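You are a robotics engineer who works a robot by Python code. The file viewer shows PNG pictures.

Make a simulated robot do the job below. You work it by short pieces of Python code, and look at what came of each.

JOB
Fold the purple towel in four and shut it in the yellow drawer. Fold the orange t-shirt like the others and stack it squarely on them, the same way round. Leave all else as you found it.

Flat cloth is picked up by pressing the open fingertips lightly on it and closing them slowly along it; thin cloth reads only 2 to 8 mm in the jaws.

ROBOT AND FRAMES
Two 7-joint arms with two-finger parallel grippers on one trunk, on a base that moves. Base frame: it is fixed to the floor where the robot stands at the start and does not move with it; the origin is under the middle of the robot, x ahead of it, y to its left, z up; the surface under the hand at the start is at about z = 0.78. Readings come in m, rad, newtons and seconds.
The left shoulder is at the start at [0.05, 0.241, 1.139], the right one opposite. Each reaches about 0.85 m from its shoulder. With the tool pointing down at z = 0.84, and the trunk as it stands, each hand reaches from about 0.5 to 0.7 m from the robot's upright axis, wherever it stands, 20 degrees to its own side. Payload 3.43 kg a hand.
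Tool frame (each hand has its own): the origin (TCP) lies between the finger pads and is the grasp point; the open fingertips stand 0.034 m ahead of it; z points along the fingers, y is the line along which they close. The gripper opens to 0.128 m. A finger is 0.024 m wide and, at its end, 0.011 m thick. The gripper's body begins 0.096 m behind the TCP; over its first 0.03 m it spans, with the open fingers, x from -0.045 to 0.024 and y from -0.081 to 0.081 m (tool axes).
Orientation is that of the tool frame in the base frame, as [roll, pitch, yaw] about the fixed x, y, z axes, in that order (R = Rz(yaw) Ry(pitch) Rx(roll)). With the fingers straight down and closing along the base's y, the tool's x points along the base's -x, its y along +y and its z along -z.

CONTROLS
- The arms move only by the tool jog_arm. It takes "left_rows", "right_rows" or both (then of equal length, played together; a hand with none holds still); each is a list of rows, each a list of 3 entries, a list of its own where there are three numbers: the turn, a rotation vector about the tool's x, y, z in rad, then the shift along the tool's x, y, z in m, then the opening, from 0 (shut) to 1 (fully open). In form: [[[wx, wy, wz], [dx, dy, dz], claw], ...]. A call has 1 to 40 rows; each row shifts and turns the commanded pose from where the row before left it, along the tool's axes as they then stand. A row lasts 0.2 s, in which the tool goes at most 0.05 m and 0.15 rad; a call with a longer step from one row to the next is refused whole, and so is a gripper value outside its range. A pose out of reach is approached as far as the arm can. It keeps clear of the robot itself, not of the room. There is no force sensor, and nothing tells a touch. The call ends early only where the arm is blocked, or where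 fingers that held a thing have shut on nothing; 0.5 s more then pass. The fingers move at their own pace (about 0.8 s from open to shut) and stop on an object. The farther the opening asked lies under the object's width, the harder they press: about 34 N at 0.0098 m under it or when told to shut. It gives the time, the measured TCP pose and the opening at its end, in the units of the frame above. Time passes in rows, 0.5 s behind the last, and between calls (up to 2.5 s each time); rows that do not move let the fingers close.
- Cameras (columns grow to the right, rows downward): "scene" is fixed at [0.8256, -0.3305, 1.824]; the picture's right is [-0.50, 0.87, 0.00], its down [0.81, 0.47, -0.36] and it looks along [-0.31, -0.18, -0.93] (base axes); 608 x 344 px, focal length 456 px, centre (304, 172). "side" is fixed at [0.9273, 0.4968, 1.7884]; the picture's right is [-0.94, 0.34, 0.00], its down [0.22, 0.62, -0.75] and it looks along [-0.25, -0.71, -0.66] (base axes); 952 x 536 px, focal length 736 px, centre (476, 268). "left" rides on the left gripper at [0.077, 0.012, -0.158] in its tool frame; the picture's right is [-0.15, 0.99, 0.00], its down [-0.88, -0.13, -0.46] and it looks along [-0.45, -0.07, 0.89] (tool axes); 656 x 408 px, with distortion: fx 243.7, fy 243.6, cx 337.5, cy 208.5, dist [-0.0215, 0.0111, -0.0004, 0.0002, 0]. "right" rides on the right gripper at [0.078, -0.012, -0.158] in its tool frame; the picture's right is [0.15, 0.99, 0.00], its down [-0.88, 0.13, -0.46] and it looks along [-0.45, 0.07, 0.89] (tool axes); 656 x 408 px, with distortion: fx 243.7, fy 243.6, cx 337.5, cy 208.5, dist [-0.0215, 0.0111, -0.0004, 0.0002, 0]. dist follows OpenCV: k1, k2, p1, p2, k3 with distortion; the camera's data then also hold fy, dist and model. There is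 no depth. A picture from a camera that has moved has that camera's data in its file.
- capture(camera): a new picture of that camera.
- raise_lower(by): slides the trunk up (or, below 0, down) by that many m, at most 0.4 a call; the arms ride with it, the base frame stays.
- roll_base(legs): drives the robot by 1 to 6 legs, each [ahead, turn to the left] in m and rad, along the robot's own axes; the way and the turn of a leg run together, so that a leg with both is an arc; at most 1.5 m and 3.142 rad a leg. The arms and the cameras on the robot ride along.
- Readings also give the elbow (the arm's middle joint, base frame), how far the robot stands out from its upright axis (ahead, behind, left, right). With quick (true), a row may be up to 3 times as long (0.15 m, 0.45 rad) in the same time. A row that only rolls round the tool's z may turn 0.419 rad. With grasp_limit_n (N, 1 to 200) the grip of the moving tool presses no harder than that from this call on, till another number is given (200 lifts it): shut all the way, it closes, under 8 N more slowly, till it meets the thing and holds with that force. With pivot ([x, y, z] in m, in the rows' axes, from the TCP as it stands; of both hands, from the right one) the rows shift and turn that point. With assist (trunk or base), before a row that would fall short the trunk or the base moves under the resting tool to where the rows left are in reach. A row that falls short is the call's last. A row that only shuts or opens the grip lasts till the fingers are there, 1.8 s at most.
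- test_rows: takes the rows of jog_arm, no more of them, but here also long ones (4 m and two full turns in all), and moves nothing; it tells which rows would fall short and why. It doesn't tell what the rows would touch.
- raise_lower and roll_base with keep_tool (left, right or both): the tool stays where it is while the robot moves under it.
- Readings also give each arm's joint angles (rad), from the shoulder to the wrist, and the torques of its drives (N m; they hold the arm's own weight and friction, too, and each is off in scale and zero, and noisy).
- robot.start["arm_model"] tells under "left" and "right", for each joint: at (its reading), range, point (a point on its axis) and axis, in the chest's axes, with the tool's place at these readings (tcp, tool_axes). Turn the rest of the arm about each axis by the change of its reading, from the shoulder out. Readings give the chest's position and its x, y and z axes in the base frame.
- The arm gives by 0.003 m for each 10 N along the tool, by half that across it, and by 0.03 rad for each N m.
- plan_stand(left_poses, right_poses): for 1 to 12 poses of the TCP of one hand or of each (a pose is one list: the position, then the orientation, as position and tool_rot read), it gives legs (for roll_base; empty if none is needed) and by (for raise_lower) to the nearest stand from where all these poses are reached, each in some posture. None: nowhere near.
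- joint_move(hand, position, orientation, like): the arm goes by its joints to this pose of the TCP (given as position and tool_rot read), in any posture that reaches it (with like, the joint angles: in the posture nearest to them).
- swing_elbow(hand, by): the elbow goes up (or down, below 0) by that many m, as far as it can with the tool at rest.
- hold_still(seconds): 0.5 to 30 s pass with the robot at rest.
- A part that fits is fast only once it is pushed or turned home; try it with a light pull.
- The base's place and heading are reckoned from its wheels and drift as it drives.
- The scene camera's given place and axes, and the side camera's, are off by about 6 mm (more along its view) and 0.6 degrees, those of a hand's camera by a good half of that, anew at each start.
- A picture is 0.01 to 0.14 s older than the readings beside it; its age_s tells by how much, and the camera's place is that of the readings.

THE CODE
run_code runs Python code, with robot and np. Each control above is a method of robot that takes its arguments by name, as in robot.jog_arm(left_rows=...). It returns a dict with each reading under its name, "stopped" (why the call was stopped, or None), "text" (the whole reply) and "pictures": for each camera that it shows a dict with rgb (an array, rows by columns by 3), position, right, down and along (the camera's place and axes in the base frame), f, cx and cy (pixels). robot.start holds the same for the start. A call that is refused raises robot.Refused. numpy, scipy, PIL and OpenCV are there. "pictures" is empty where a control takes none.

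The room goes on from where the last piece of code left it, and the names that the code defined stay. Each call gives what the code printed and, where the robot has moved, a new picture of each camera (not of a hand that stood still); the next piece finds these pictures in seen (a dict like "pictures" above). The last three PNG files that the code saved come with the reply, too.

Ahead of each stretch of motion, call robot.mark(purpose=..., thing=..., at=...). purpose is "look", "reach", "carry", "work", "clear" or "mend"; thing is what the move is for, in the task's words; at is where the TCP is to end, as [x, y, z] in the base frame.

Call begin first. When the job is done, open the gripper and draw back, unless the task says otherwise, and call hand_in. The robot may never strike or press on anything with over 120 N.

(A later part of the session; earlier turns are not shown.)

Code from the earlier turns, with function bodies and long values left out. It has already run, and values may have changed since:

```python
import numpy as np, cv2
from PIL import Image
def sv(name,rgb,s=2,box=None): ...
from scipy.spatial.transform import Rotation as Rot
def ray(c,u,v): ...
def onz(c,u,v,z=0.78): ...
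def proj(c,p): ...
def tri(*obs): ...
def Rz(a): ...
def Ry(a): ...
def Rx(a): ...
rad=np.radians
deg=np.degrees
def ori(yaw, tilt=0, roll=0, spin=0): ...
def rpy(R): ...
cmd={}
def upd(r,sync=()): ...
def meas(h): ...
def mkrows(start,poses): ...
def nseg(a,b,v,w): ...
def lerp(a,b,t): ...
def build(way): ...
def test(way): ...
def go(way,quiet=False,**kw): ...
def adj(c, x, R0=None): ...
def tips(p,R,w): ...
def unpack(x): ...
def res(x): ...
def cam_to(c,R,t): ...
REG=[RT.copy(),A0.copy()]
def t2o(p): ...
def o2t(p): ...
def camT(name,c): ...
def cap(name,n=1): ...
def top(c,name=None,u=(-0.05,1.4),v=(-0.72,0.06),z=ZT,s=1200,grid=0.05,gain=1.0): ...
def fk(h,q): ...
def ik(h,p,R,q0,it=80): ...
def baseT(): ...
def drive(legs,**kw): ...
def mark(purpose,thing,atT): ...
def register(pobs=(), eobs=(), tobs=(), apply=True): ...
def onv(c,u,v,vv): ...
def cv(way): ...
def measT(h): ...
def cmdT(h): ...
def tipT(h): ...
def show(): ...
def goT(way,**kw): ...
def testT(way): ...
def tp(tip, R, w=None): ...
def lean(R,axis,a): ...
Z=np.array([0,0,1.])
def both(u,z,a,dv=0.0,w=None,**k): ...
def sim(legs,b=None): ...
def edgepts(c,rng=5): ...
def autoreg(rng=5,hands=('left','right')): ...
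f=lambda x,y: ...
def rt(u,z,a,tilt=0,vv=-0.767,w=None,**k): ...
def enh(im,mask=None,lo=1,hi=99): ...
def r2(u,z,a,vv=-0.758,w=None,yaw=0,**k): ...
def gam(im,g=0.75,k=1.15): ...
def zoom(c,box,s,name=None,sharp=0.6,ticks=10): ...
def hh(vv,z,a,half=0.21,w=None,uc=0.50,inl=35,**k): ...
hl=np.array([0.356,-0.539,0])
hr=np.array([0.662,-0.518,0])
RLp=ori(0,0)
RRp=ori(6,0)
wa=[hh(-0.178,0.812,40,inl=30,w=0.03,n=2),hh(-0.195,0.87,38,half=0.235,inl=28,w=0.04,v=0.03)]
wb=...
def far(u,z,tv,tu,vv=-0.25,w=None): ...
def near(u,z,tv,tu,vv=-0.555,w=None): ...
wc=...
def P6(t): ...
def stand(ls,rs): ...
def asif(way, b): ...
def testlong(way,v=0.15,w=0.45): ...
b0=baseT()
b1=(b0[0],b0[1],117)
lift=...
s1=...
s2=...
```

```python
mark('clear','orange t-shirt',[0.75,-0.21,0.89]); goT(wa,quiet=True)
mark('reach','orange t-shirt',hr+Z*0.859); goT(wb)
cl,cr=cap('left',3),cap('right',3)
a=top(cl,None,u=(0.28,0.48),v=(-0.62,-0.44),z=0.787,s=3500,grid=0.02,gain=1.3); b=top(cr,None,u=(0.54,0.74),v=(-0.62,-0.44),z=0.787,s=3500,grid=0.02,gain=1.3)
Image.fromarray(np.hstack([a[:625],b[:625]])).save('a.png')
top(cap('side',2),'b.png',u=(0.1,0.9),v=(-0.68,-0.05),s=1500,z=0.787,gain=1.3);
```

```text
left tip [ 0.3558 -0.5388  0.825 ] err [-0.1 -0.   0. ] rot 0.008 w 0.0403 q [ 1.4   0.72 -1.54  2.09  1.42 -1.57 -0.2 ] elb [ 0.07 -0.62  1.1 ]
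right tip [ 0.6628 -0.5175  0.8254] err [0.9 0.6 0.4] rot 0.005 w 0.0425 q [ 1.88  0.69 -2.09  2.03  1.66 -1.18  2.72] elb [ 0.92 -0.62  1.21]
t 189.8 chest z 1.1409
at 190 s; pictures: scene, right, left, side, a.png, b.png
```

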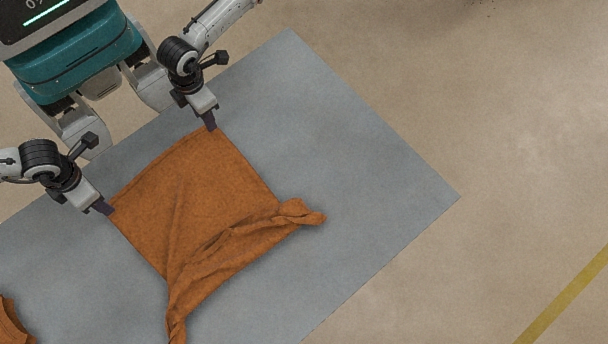

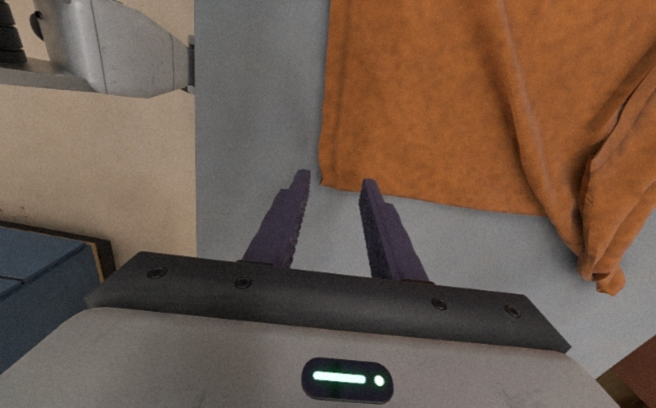

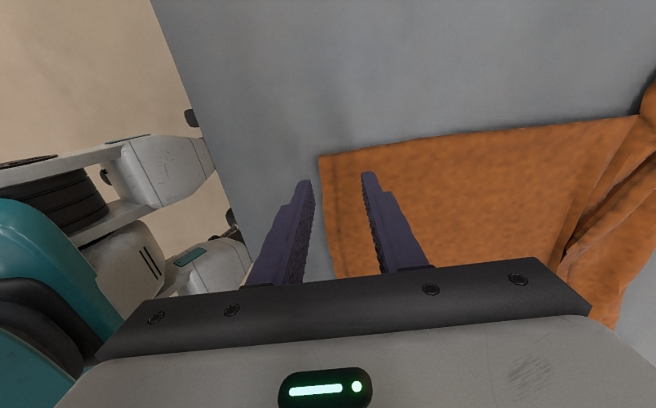

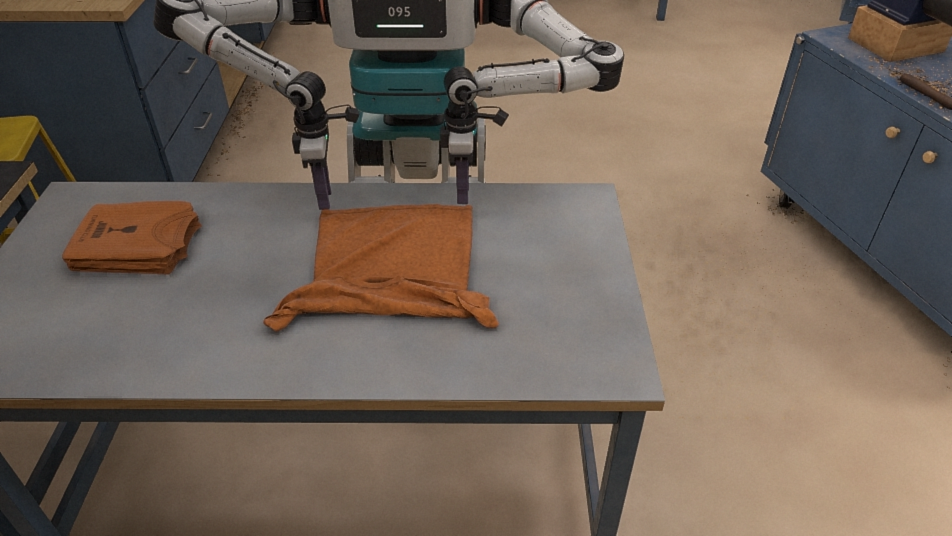

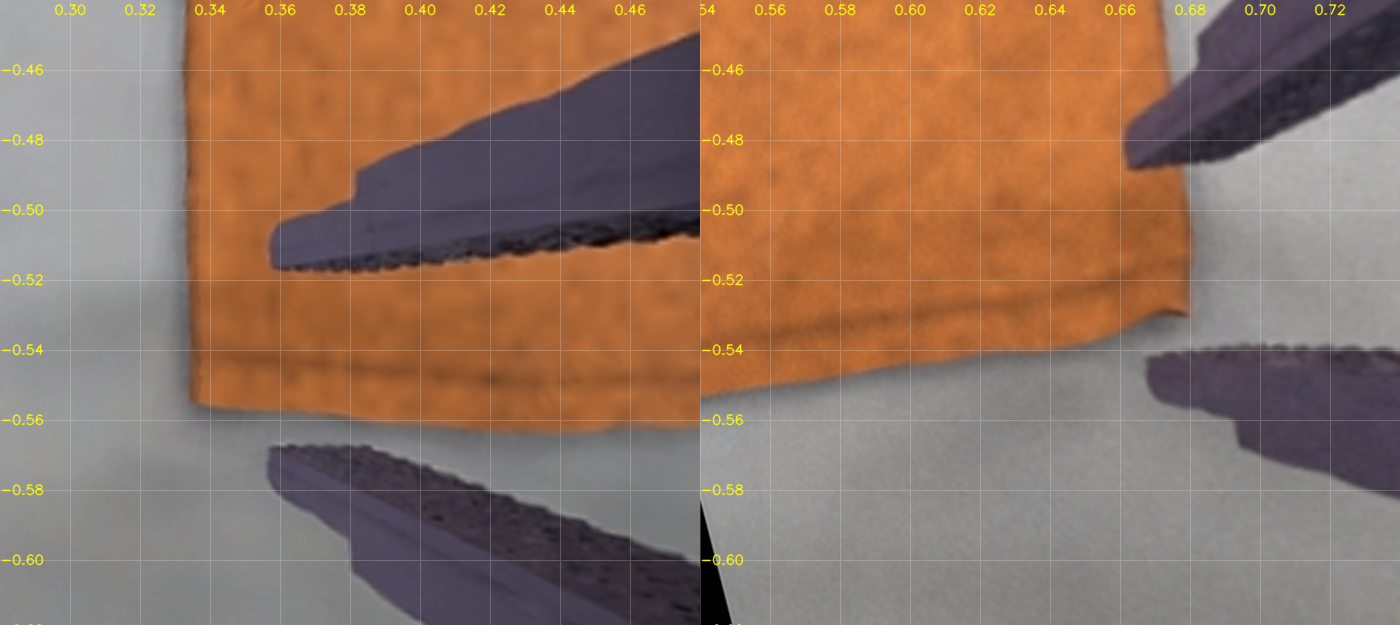

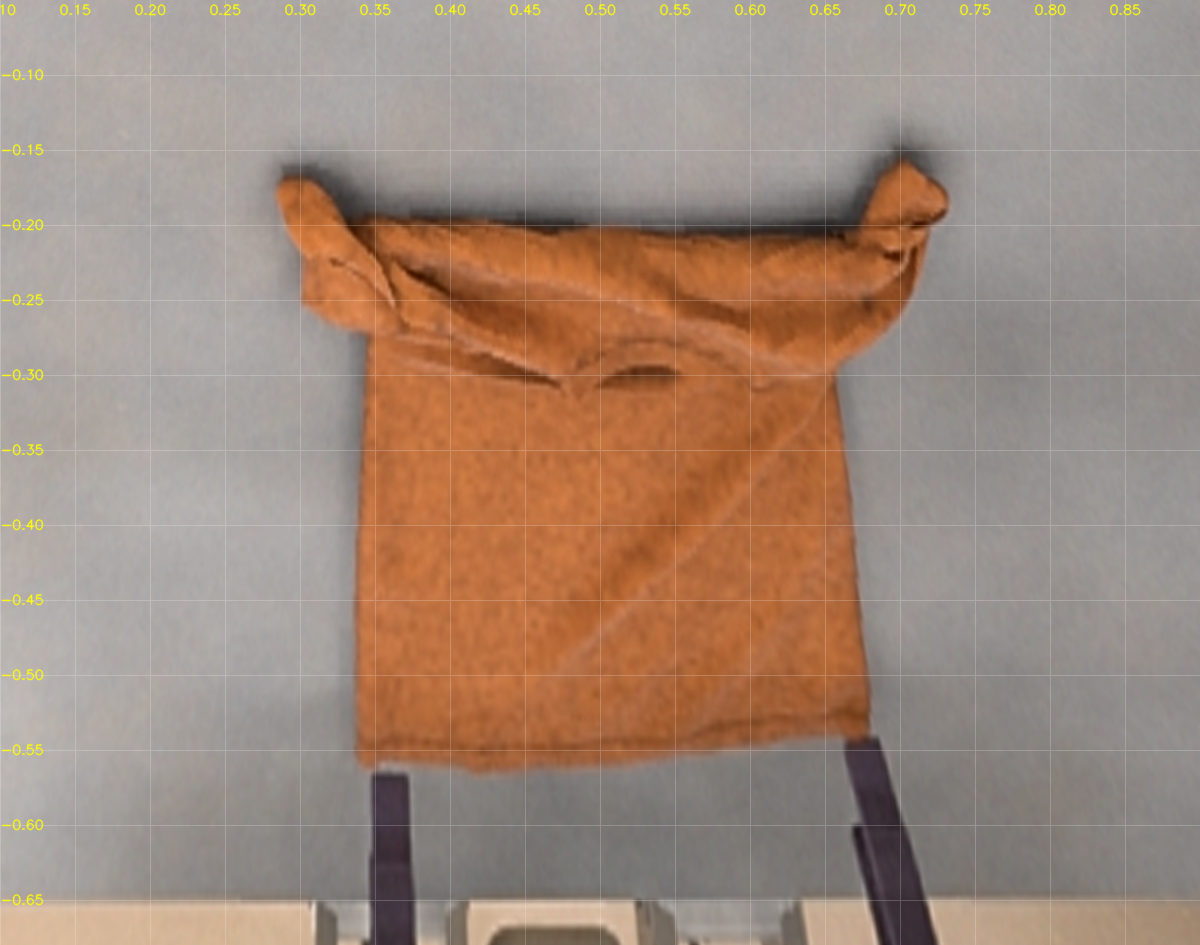

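```python
hl=np.array([0.353,-0.528,0]); hr=np.array([0.661,-0.506,0]); RLp=ori(-2,0); RRp=ori(8,0)
mark('reach','orange t-shirt',hr+Z*0.817)
goT([dict(left=tp(hl+Z*0.792,RLp,0.04),right=tp(hr+Z*0.792,RRp,0.04),v=0.02),dict(left=tp(hl+Z*0.7805,RLp),right=tp(hr+Z*0.7805,RRp),n=2)])
goT([dict(left=(None,None,0),right=(None,None,0),n=4)])
```

```text
left tip [ 0.3533 -0.527   0.7824] err [0.3 0.9 1.9] rot 0.004 w 0.0396 q [ 1.33  0.71 -1.59  2.01  1.32 -1.49 -0.29] elb [ 0.07 -0.62  1.08]
right tip [ 0.6615 -0.5054  0.7827] err [0.4 0.6 2.2] rot 0.003 w 0.0396 q [ 1.78  0.65 -2.12  1.95  1.57 -1.12  2.68] elb [ 0.91 -0.61  1.18]
t 191.6 chest z 1.141
left tip [ 0.3535 -0.5274  0.7824] err [0.6 0.5 1.9] rot 0.006 w 0.0037 q [ 1.33  0.7  -1.59  2.01  1.32 -1.49 -0.29] elb [ 0.07 -0.62  1.08]
right tip [ 0.6606 -0.5052  0.7828] err [-0.4  0.8  2.3] rot 0.003 w 0.0041 q [ 1.78  0.65 -2.12  1.94  1.58 -1.12  2.68] elb [ 0.91 -0.61  1.18]
t 198.2 chest z 1.1409
at 198 s; pictures: scene, right, left, side
```

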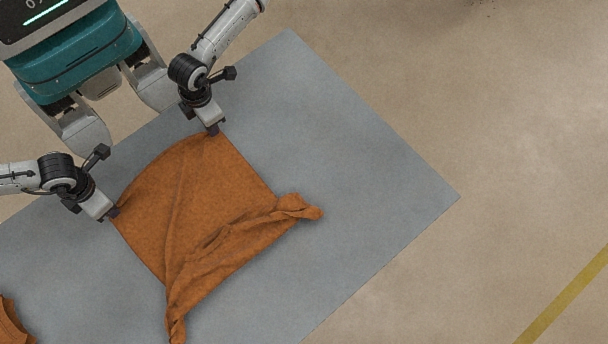

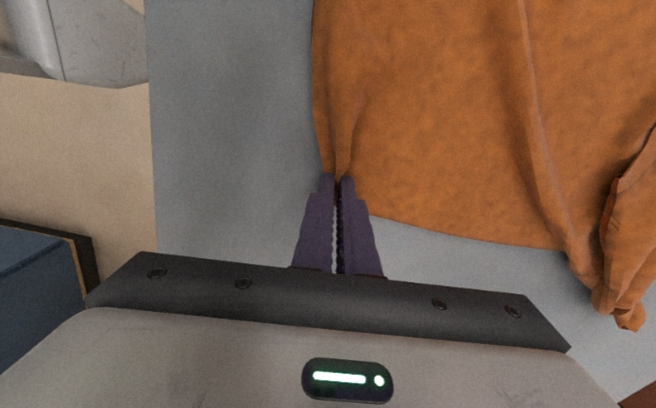

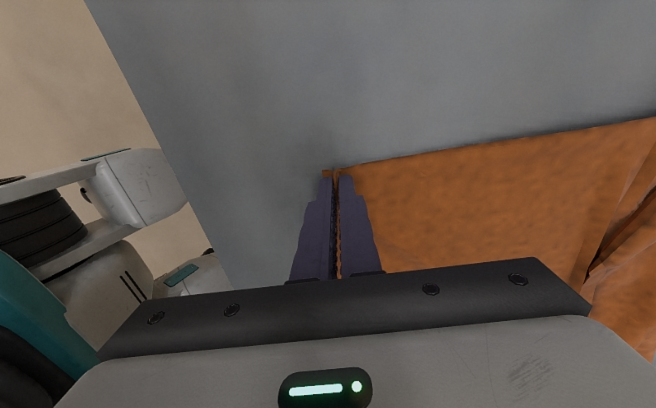

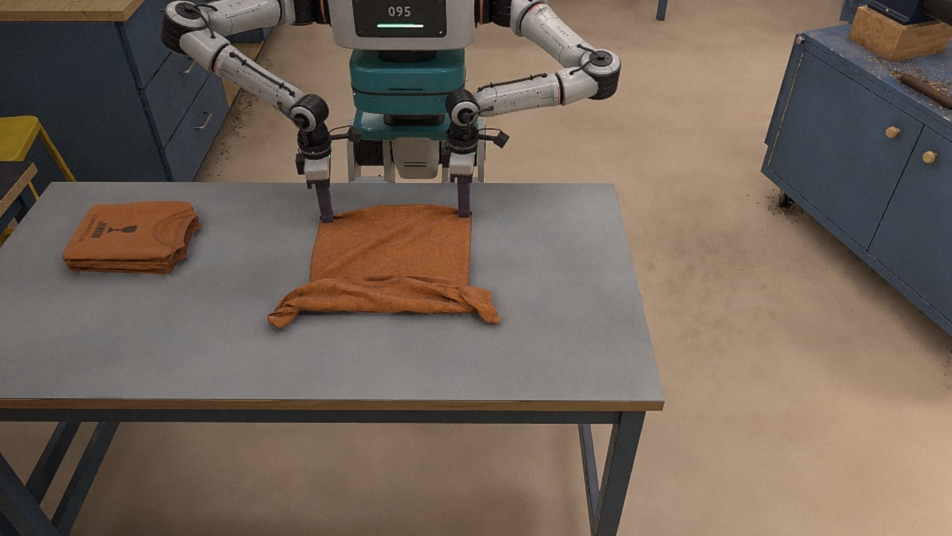

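```python
def pair(c,phi,s,RL_,RR_,w=None,**k):
    e=np.array([np.cos(rad(phi)),np.sin(rad(phi)),0]); c=np.array(c,float)
    return dict(left=tp(c-e*s/2,RL_,w),right=tp(c+e*s/2,RR_,w),**k)
SP=0.311
w=[pair([0.507,-0.512,0.82],4,0.309,RLp,RRp,v=0.02),pair([0.505,-0.47,0.92],4,SP,ori(0,5),lean(ori(8,0),[1,0,0],5),v=0.035),
   pair([0.50,-0.44,1.05],5,SP,lean(ori(5,14),[1,0,0],5),lean(ori(10,0),[1,0,0],16),v=0.04),
   pair([0.485,-0.41,1.19],12,SP,lean(lean(ori(14,0),[0,-1,0],28),[1,0,0],15),lean(lean(ori(18,0),[1,0,0],34),[0,1,0],4),v=0.04),
   pair([0.475,-0.40,1.28],23,SP,lean(lean(ori(25,0),[0,-1,0],35),[1,0,0],20),lean(lean(ori(28,0),[1,0,0],45),[0,1,0],5),v=0.03)]
if testT(w):
    mark('work','orange t-shirt',[0.62,-0.36,1.30]); goT(w)
    zoom(cap('side'),(250,0,530,270),4,'a.png',ticks=20); zoom(cap('scene'),(0,0,300,300),4,'b.png',ticks=20);
```

```text
18 rows; every row is in reach
left tip [ 0.3317 -0.4606  1.2802] err [-0.   0.1  0.3] rot 0.005 w 0.0037 q [ 2.01  0.79 -0.98  1.45  2.03 -1.8  -0.25] elb [ 0.05 -0.66  1.25]
right tip [ 0.619  -0.3377  1.2803] err [0.9 1.5 0.2] rot 0.003 w 0.0037 q [ 2.45  0.5  -1.71  1.47  1.7  -1.42  2.1 ] elb [ 0.87 -0.68  1.35]
t 202.3 chest z 1.1405
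at 204 s; pictures: scene, right, left, side, a.png, b.png
```

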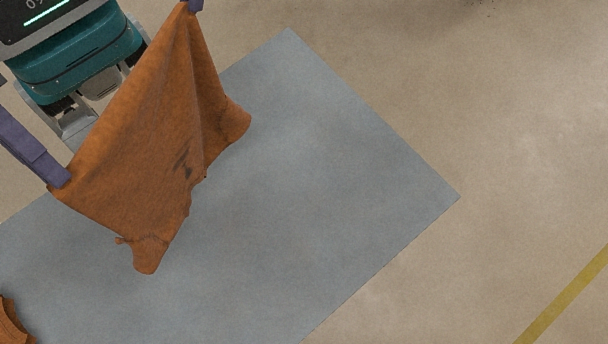

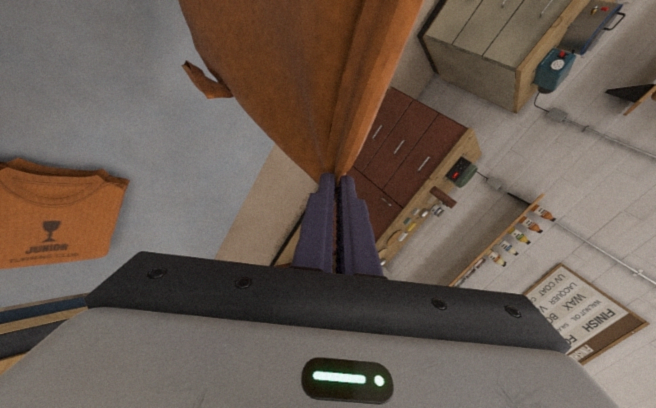

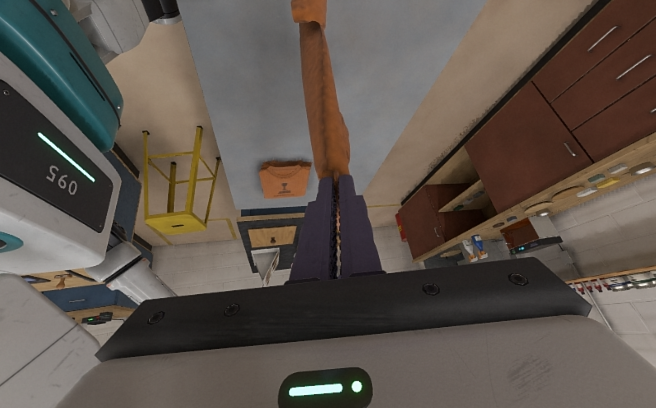

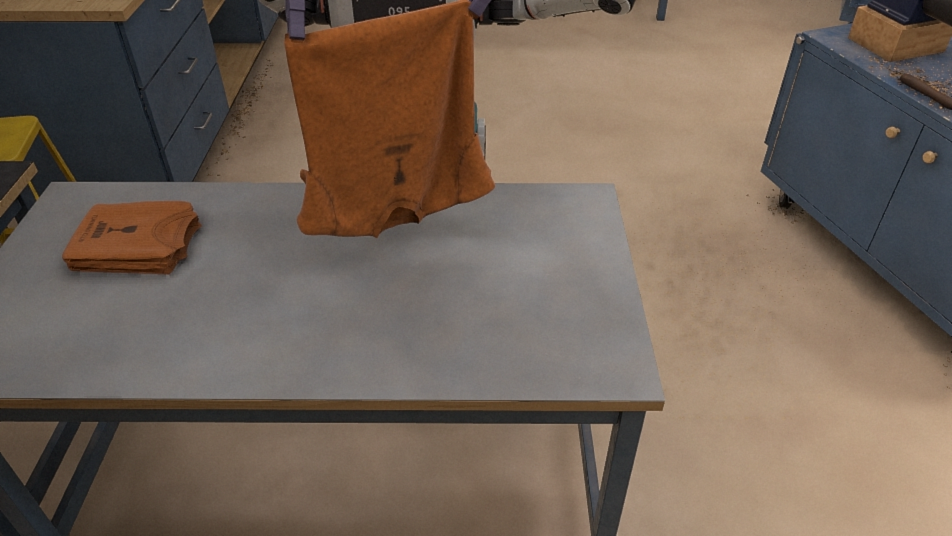

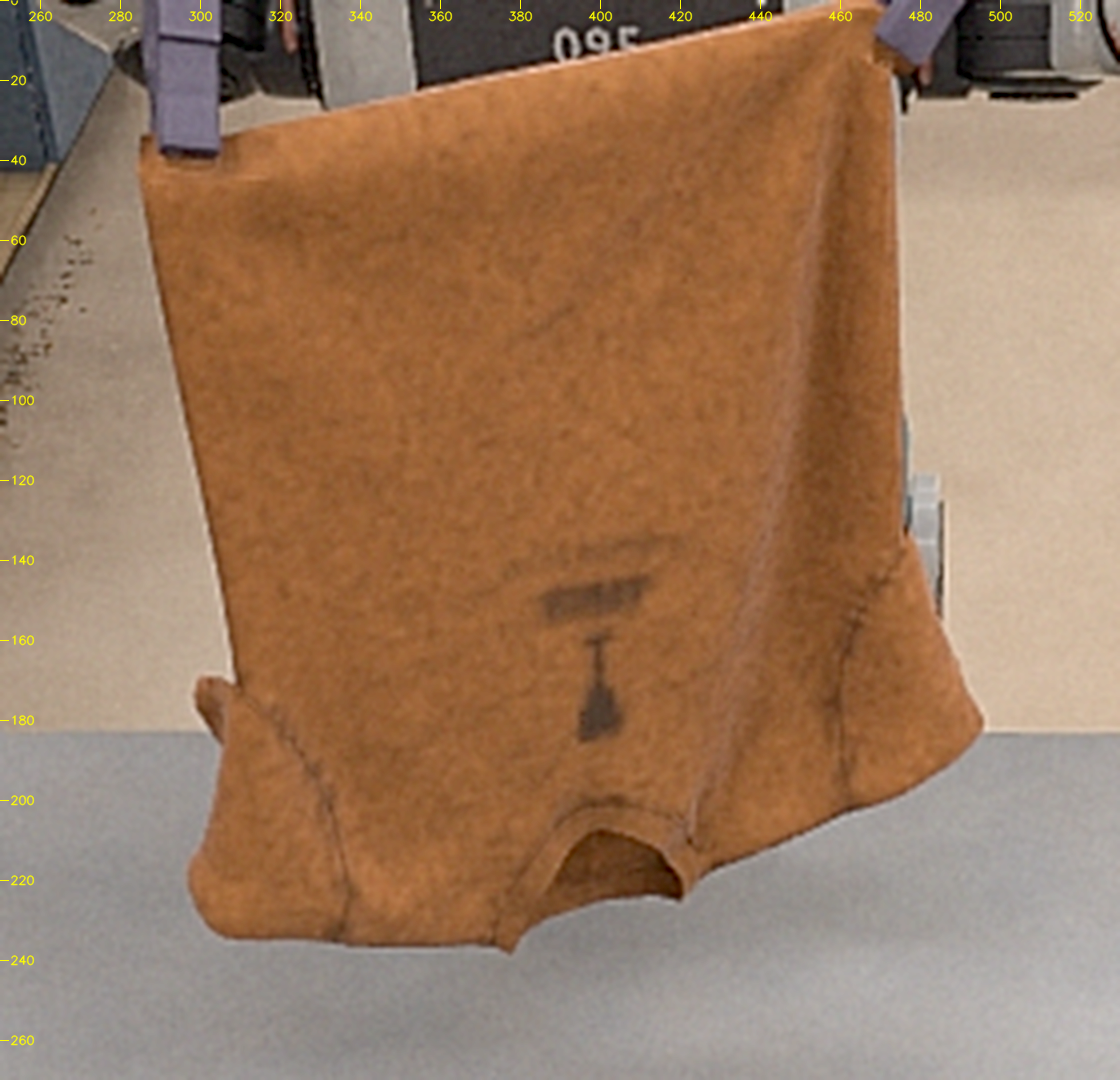

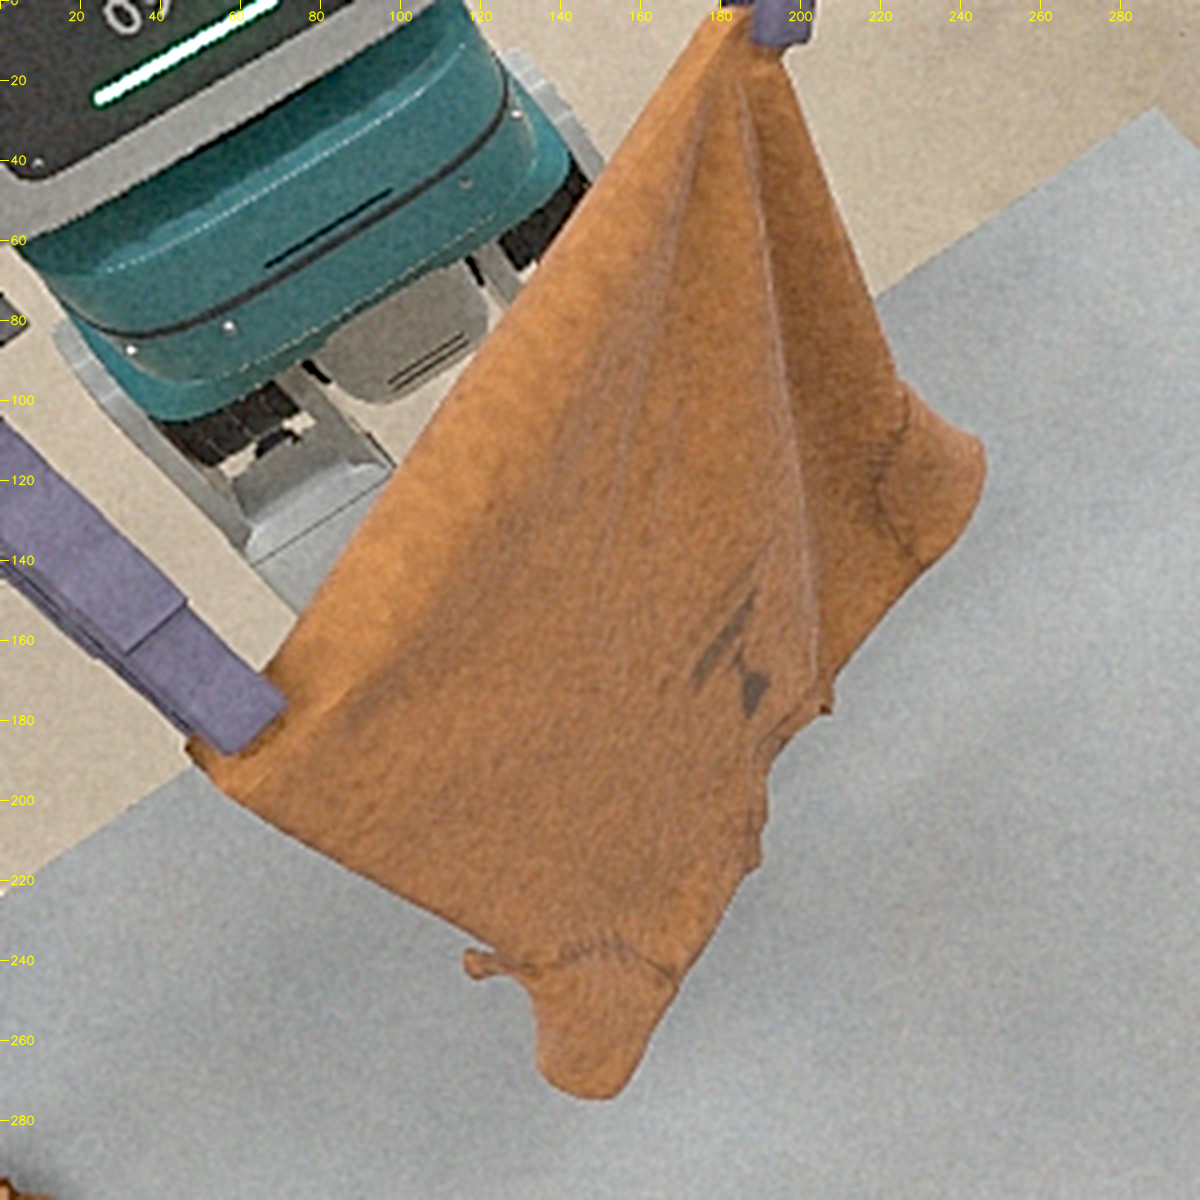

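```python
mark('carry','orange t-shirt',[0.19,-0.27,1.26])
drive([[0,rad(27)]])
pl_,RL_=cmdT('left'); pr_,RR_=cmdT('right'); tl_,tr_=pl_+RL_[:,2]*0.034,pr_+RR_[:,2]*0.034
c0=(tl_+tr_)/2; ph0=deg(np.arctan2(*(tr_-tl_)[1::-1])); print(c0,ph0)
VC=-0.405
def NF(u,z,nl,fr,w=None,**k): return dict(left=near(u,z,*nl,VC-SP/2,w),right=far(u,z,*fr,VC+SP/2,w),**k)
e=NF(0.17,1.245,(12,-15),(42,50))
def blendR(A,B,t): return A@Rot.from_rotvec(Rot.from_matrix(A.T@B).as_rotvec()*t).as_matrix()
w=[pair(c0+(np.array([0.17,VC,1.245])-c0)*t,ph0+(90-ph0)*t,SP,blendR(RL_,e['left'][1],t),blendR(RR_,e['right'][1],t)) for t in np.linspace(0,1,11)[1:]]
s1=[NF(0.175,1.205,(10,-17),(40,48),v=0.02),NF(0.25,1.157,(8,-20),(35,40),v=0.025),NF(0.37,1.062,(3,-25),(30,30),v=0.03)]
if testT(w+s1):
    goT(w); zoom(cap('side'),(400,0,700,300),4,'a.png',ticks=20)
```

```text
base in T [ 0.4959 -0.9153] 116.38 t 207.1
[ 0.2504 -0.4608  1.2794] 49.447270750646936
23 rows; every row is in reach
left tip [ 0.1697 -0.5612  1.2444] err [-0.2 -0.6 -0.5] rot 0.004 w 0.0037 q [ 2.25  0.54 -1.44  1.18  2.17 -1.91  0.47] elb [ 0.04 -0.85  1.32]
right tip [ 0.1695 -0.2502  1.245 ] err [-0.6 -0.8 -0. ] rot 0.006 w 0.0037 q [ 2.15  0.17 -1.78  1.07  1.39 -0.93  1.89] elb [ 0.6  -0.51  1.31]
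t 210.3 chest z 1.1415
at 211 s; pictures: scene, right, left, side, a.png
```

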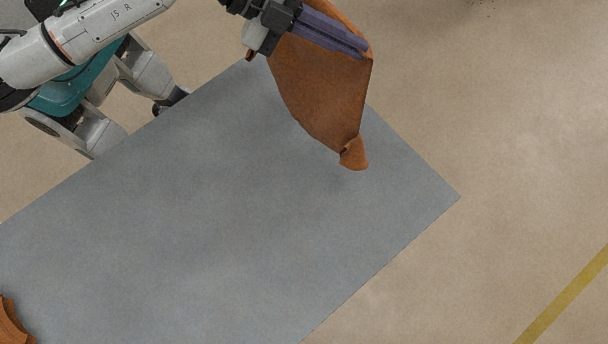

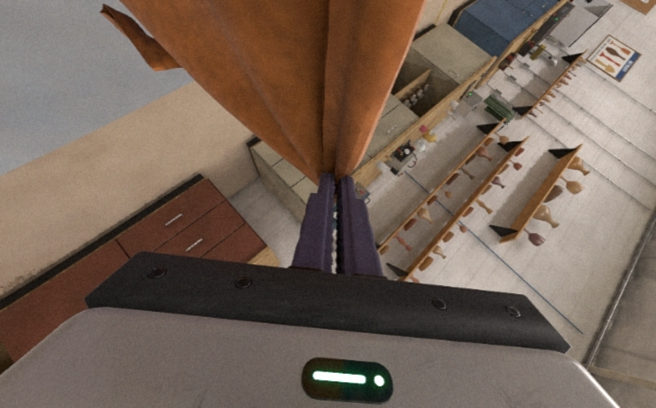

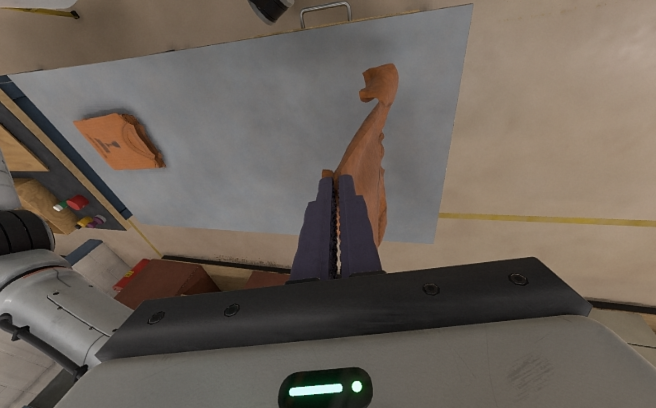

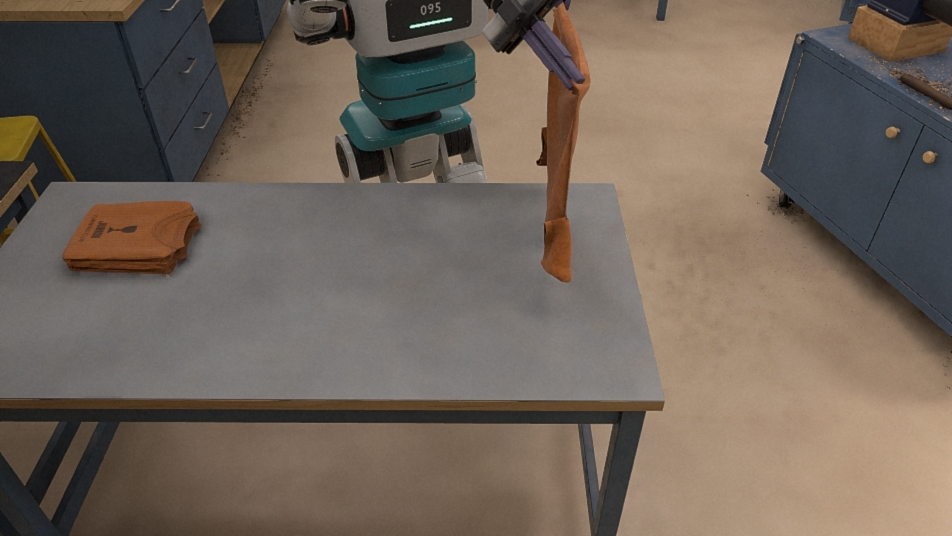

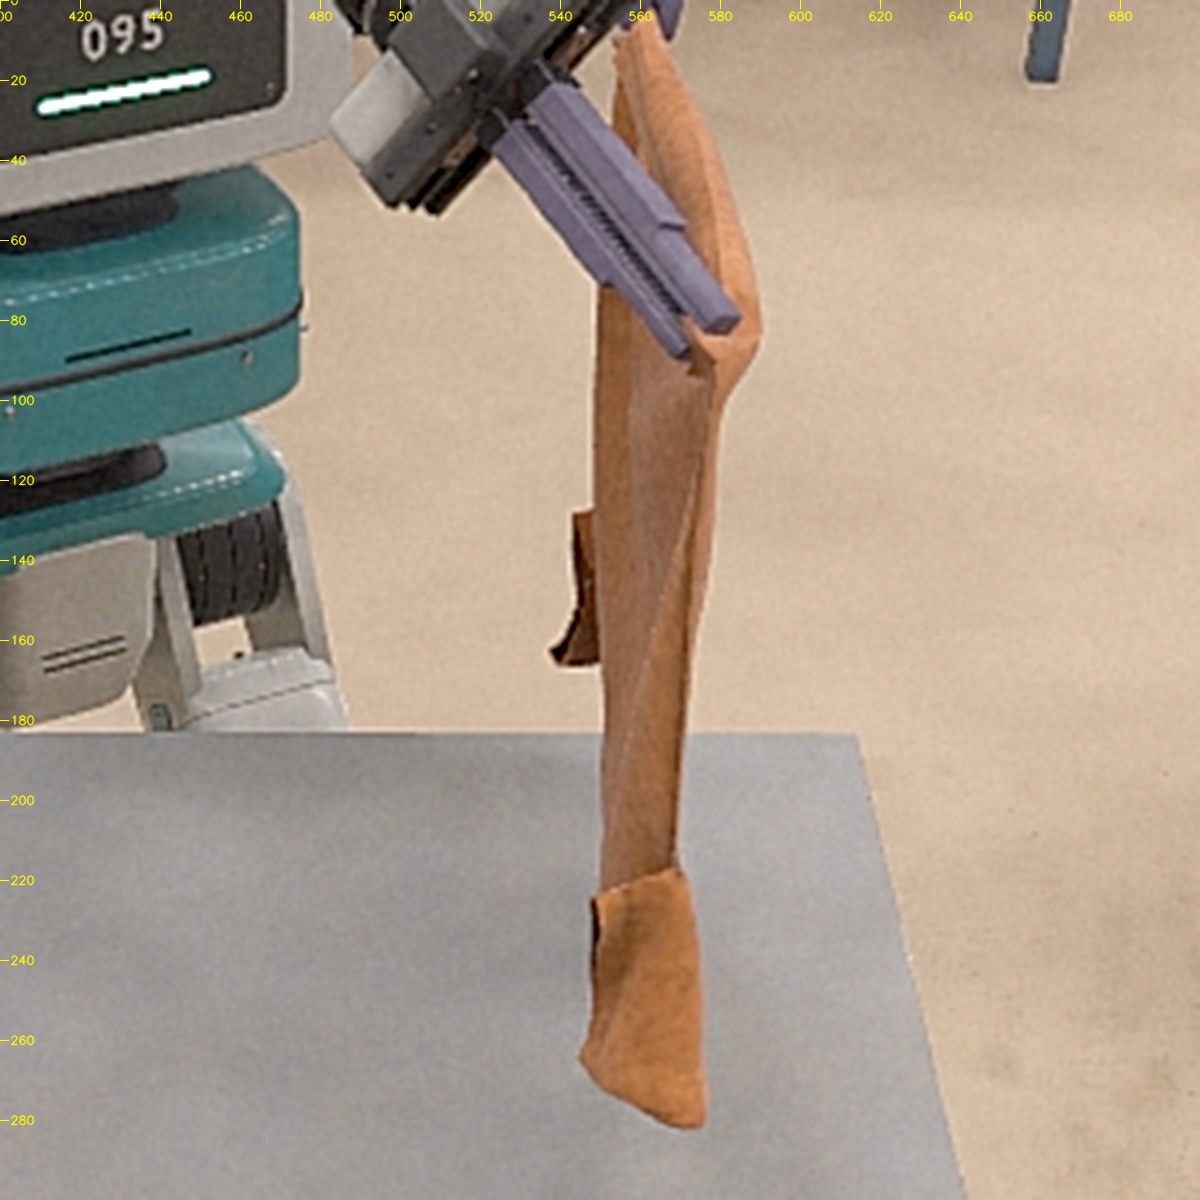

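```python
s1=[NF(0.175,1.20,(10,-17),(40,48),v=0.02),NF(0.215,1.16,(9,-19),(37,44),v=0.02),NF(0.30,1.118,(6,-22),(33,36),v=0.025),NF(0.385,1.06,(3,-25),(30,30),v=0.025)]
if testT(s1):
    mark('carry','orange t-shirt',[0.40,-0.265,1.085]); goT(s1)
    zoom(cap('side'),(400,80,660,340),4,'a.png',ticks=20); top(cap('left'),'b.png',u=(0.05,0.5),v=(-0.7,-0.12),s=1800,z=0.787,gain=1.3)
```

```text
15 rows; every row is in reach
left tip [ 0.3843 -0.561   1.0595] err [-0.5 -0.4 -0.4] rot 0.006 w 0.0037 q [ 1.97  0.38 -1.52  1.7   2.19 -1.34  0.9 ] elb [ 0.05 -0.77  1.26]
right tip [ 0.3844 -0.2494  1.0598] err [-0.6  0.1 -0.2] rot 0.004 w 0.0037 q [ 2.1   0.78 -1.92  1.68  1.5  -0.99  1.56] elb [ 0.78 -0.49  1.25]
t 218.2 chest z 1.1406
at 219 s; pictures: scene, right, left, side, a.png, b.png
```

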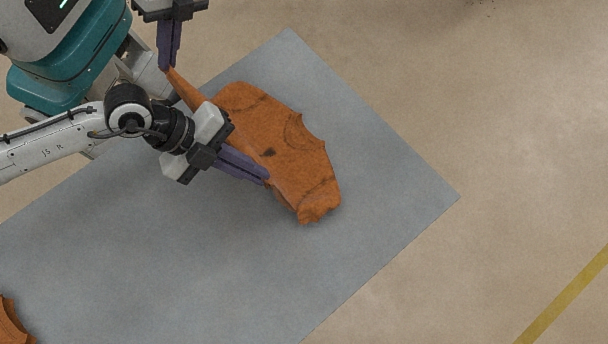

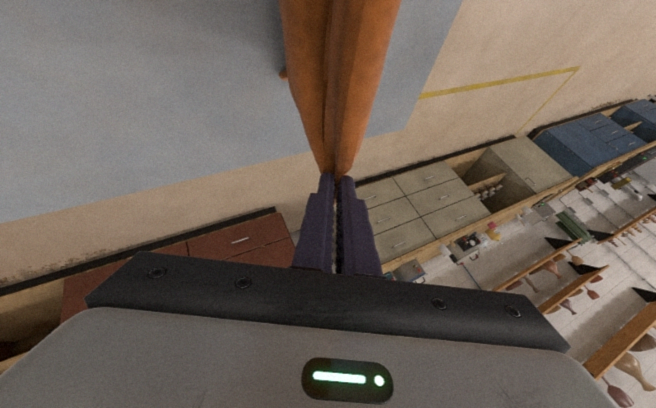

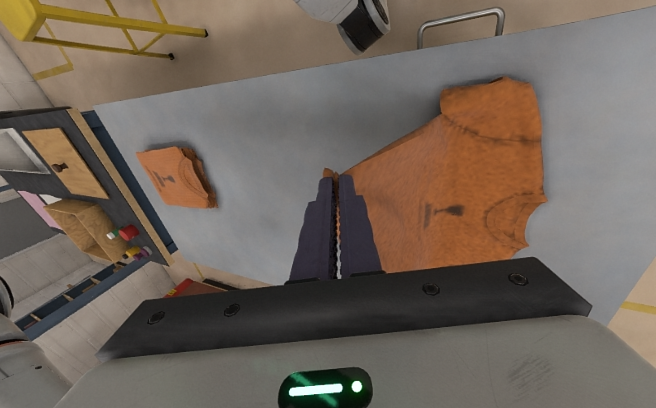

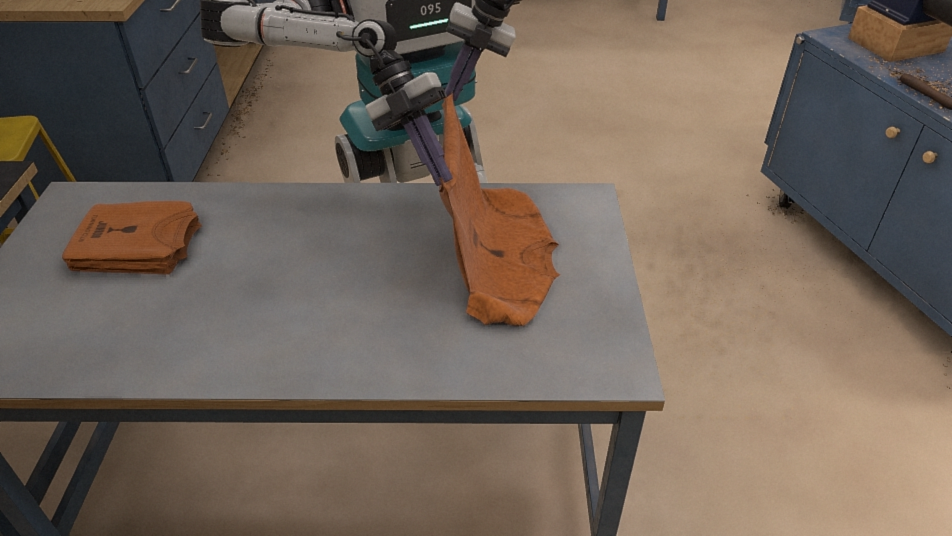

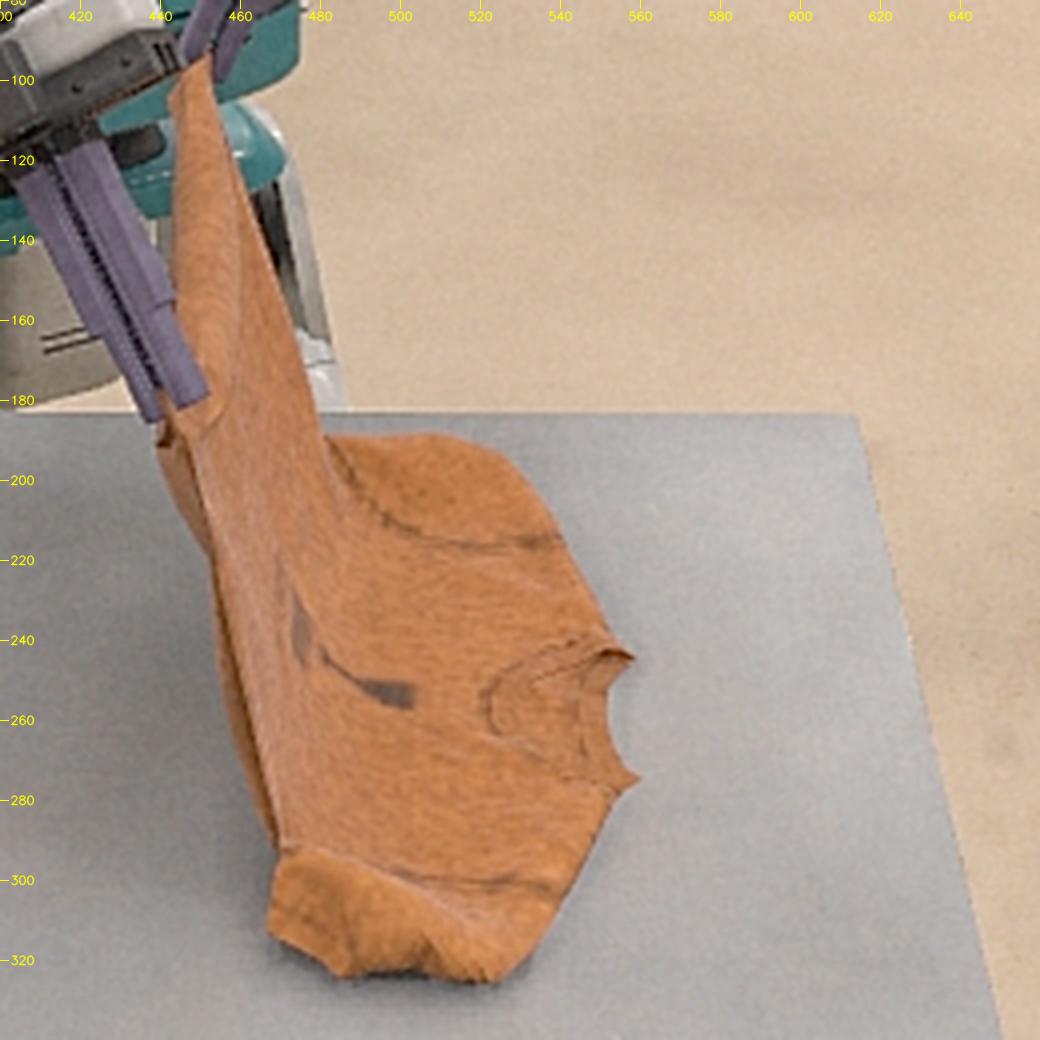

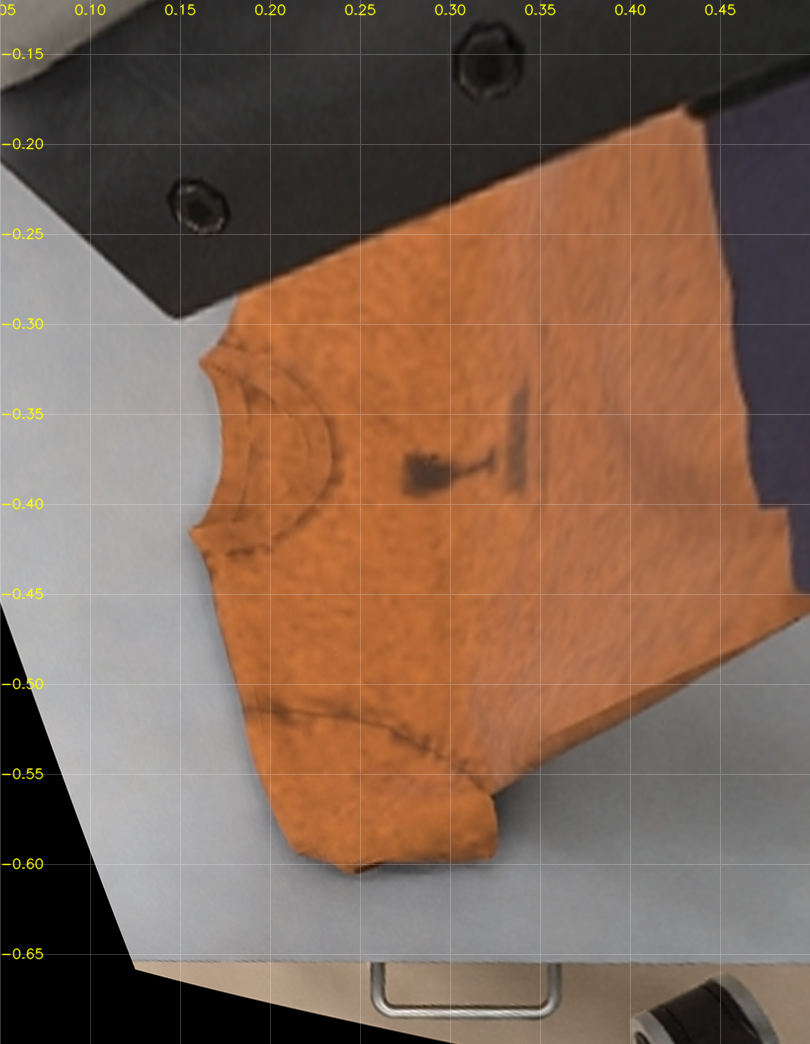

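```python
print(tipT('left'),tipT('right'))
r=drive([[0,rad(-27)]],keep_tool='both'); show()
```

```text
[ 0.3843 -0.561   1.0595] [ 0.3844 -0.2494  1.0598]
base in T [ 0.4938 -0.9149] 89.97 t 224.1
left tip [ 0.3813 -0.5625  1.0594] err [0. 0. 0.] rot 0.0 w 0.0037 q [ 2.06  1.   -1.54  2.14  2.15 -1.37  1.22] elb [ 0.   -0.7   1.23]
right tip [ 0.3776 -0.2505  1.0604] err [0. 0. 0.] rot 0.0 w 0.0037 q [ 1.89  0.05 -1.7   1.03  1.7  -0.94  1.16] elb [ 0.73 -0.57  1.24]
t 224.1 chest z 1.1407
at 224 s; pictures: scene, right, left, side
```

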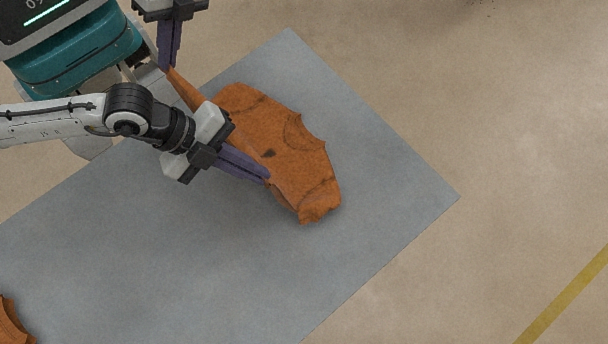

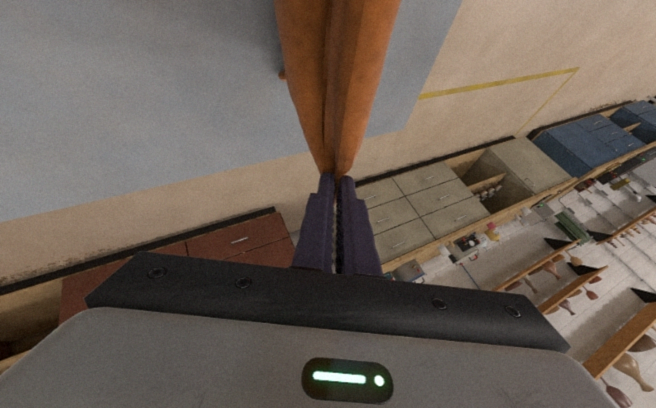

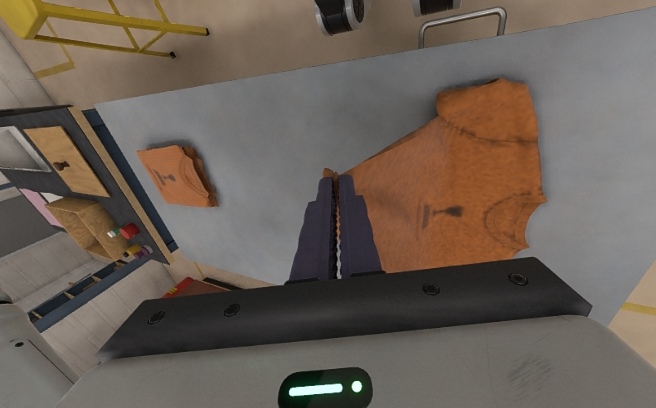

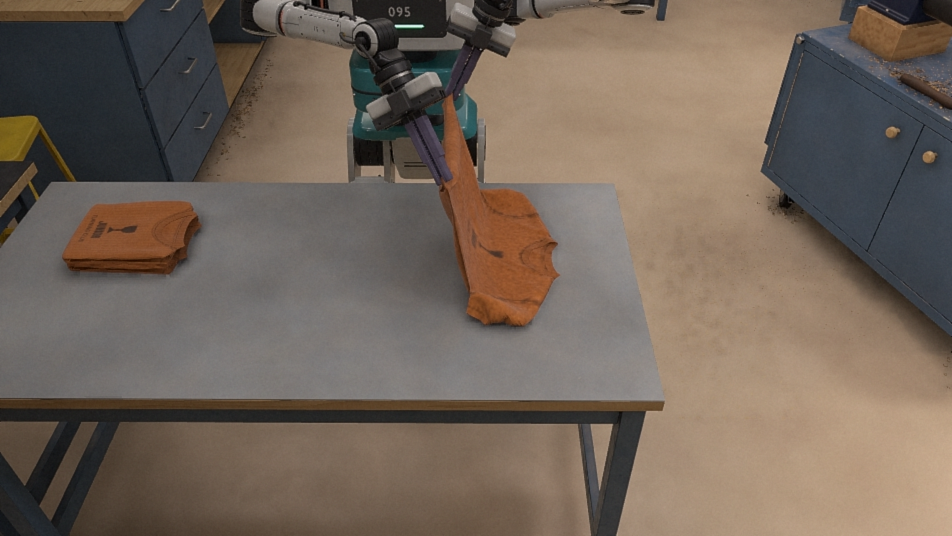

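```python
VC=-0.40
s2=[NF(0.52,0.935,(0,-14),(22,14),v=0.03),NF(0.61,0.835,(0,-6),(14,4),v=0.03),NF(0.645,0.795,(0,-2),(9,0),v=0.025),NF(0.65,0.7835,(0,0),(8,0),v=0.012)]
if testT(s2):
    mark('carry','orange t-shirt',[0.65,-0.25,0.817]); goT(s2)
    top(cap('scene'),'a.png',u=(0.1,0.8),v=(-0.68,-0.1),s=1600,z=0.787,gain=1.3)
```

```text
17 rows; every row is in reach
left tip [ 0.6494 -0.5557  0.7843] err [-0.5 -0.4  0.8] rot 0.005 w 0.0037 q [ 1.65 -0.3  -1.93  1.32  1.74 -1.22  1.59] elb [ 0.37 -0.57  1.15]
right tip [ 0.649  -0.2444  0.7854] err [-1.   0.   1.9] rot 0.004 w 0.0037 q [ 1.51  0.13 -1.88  0.61  1.74 -1.21  0.48] elb [ 0.76 -0.55  1.12]
t 228.2 chest z 1.1399
at 228 s; pictures: scene, right, left, side, a.png
```

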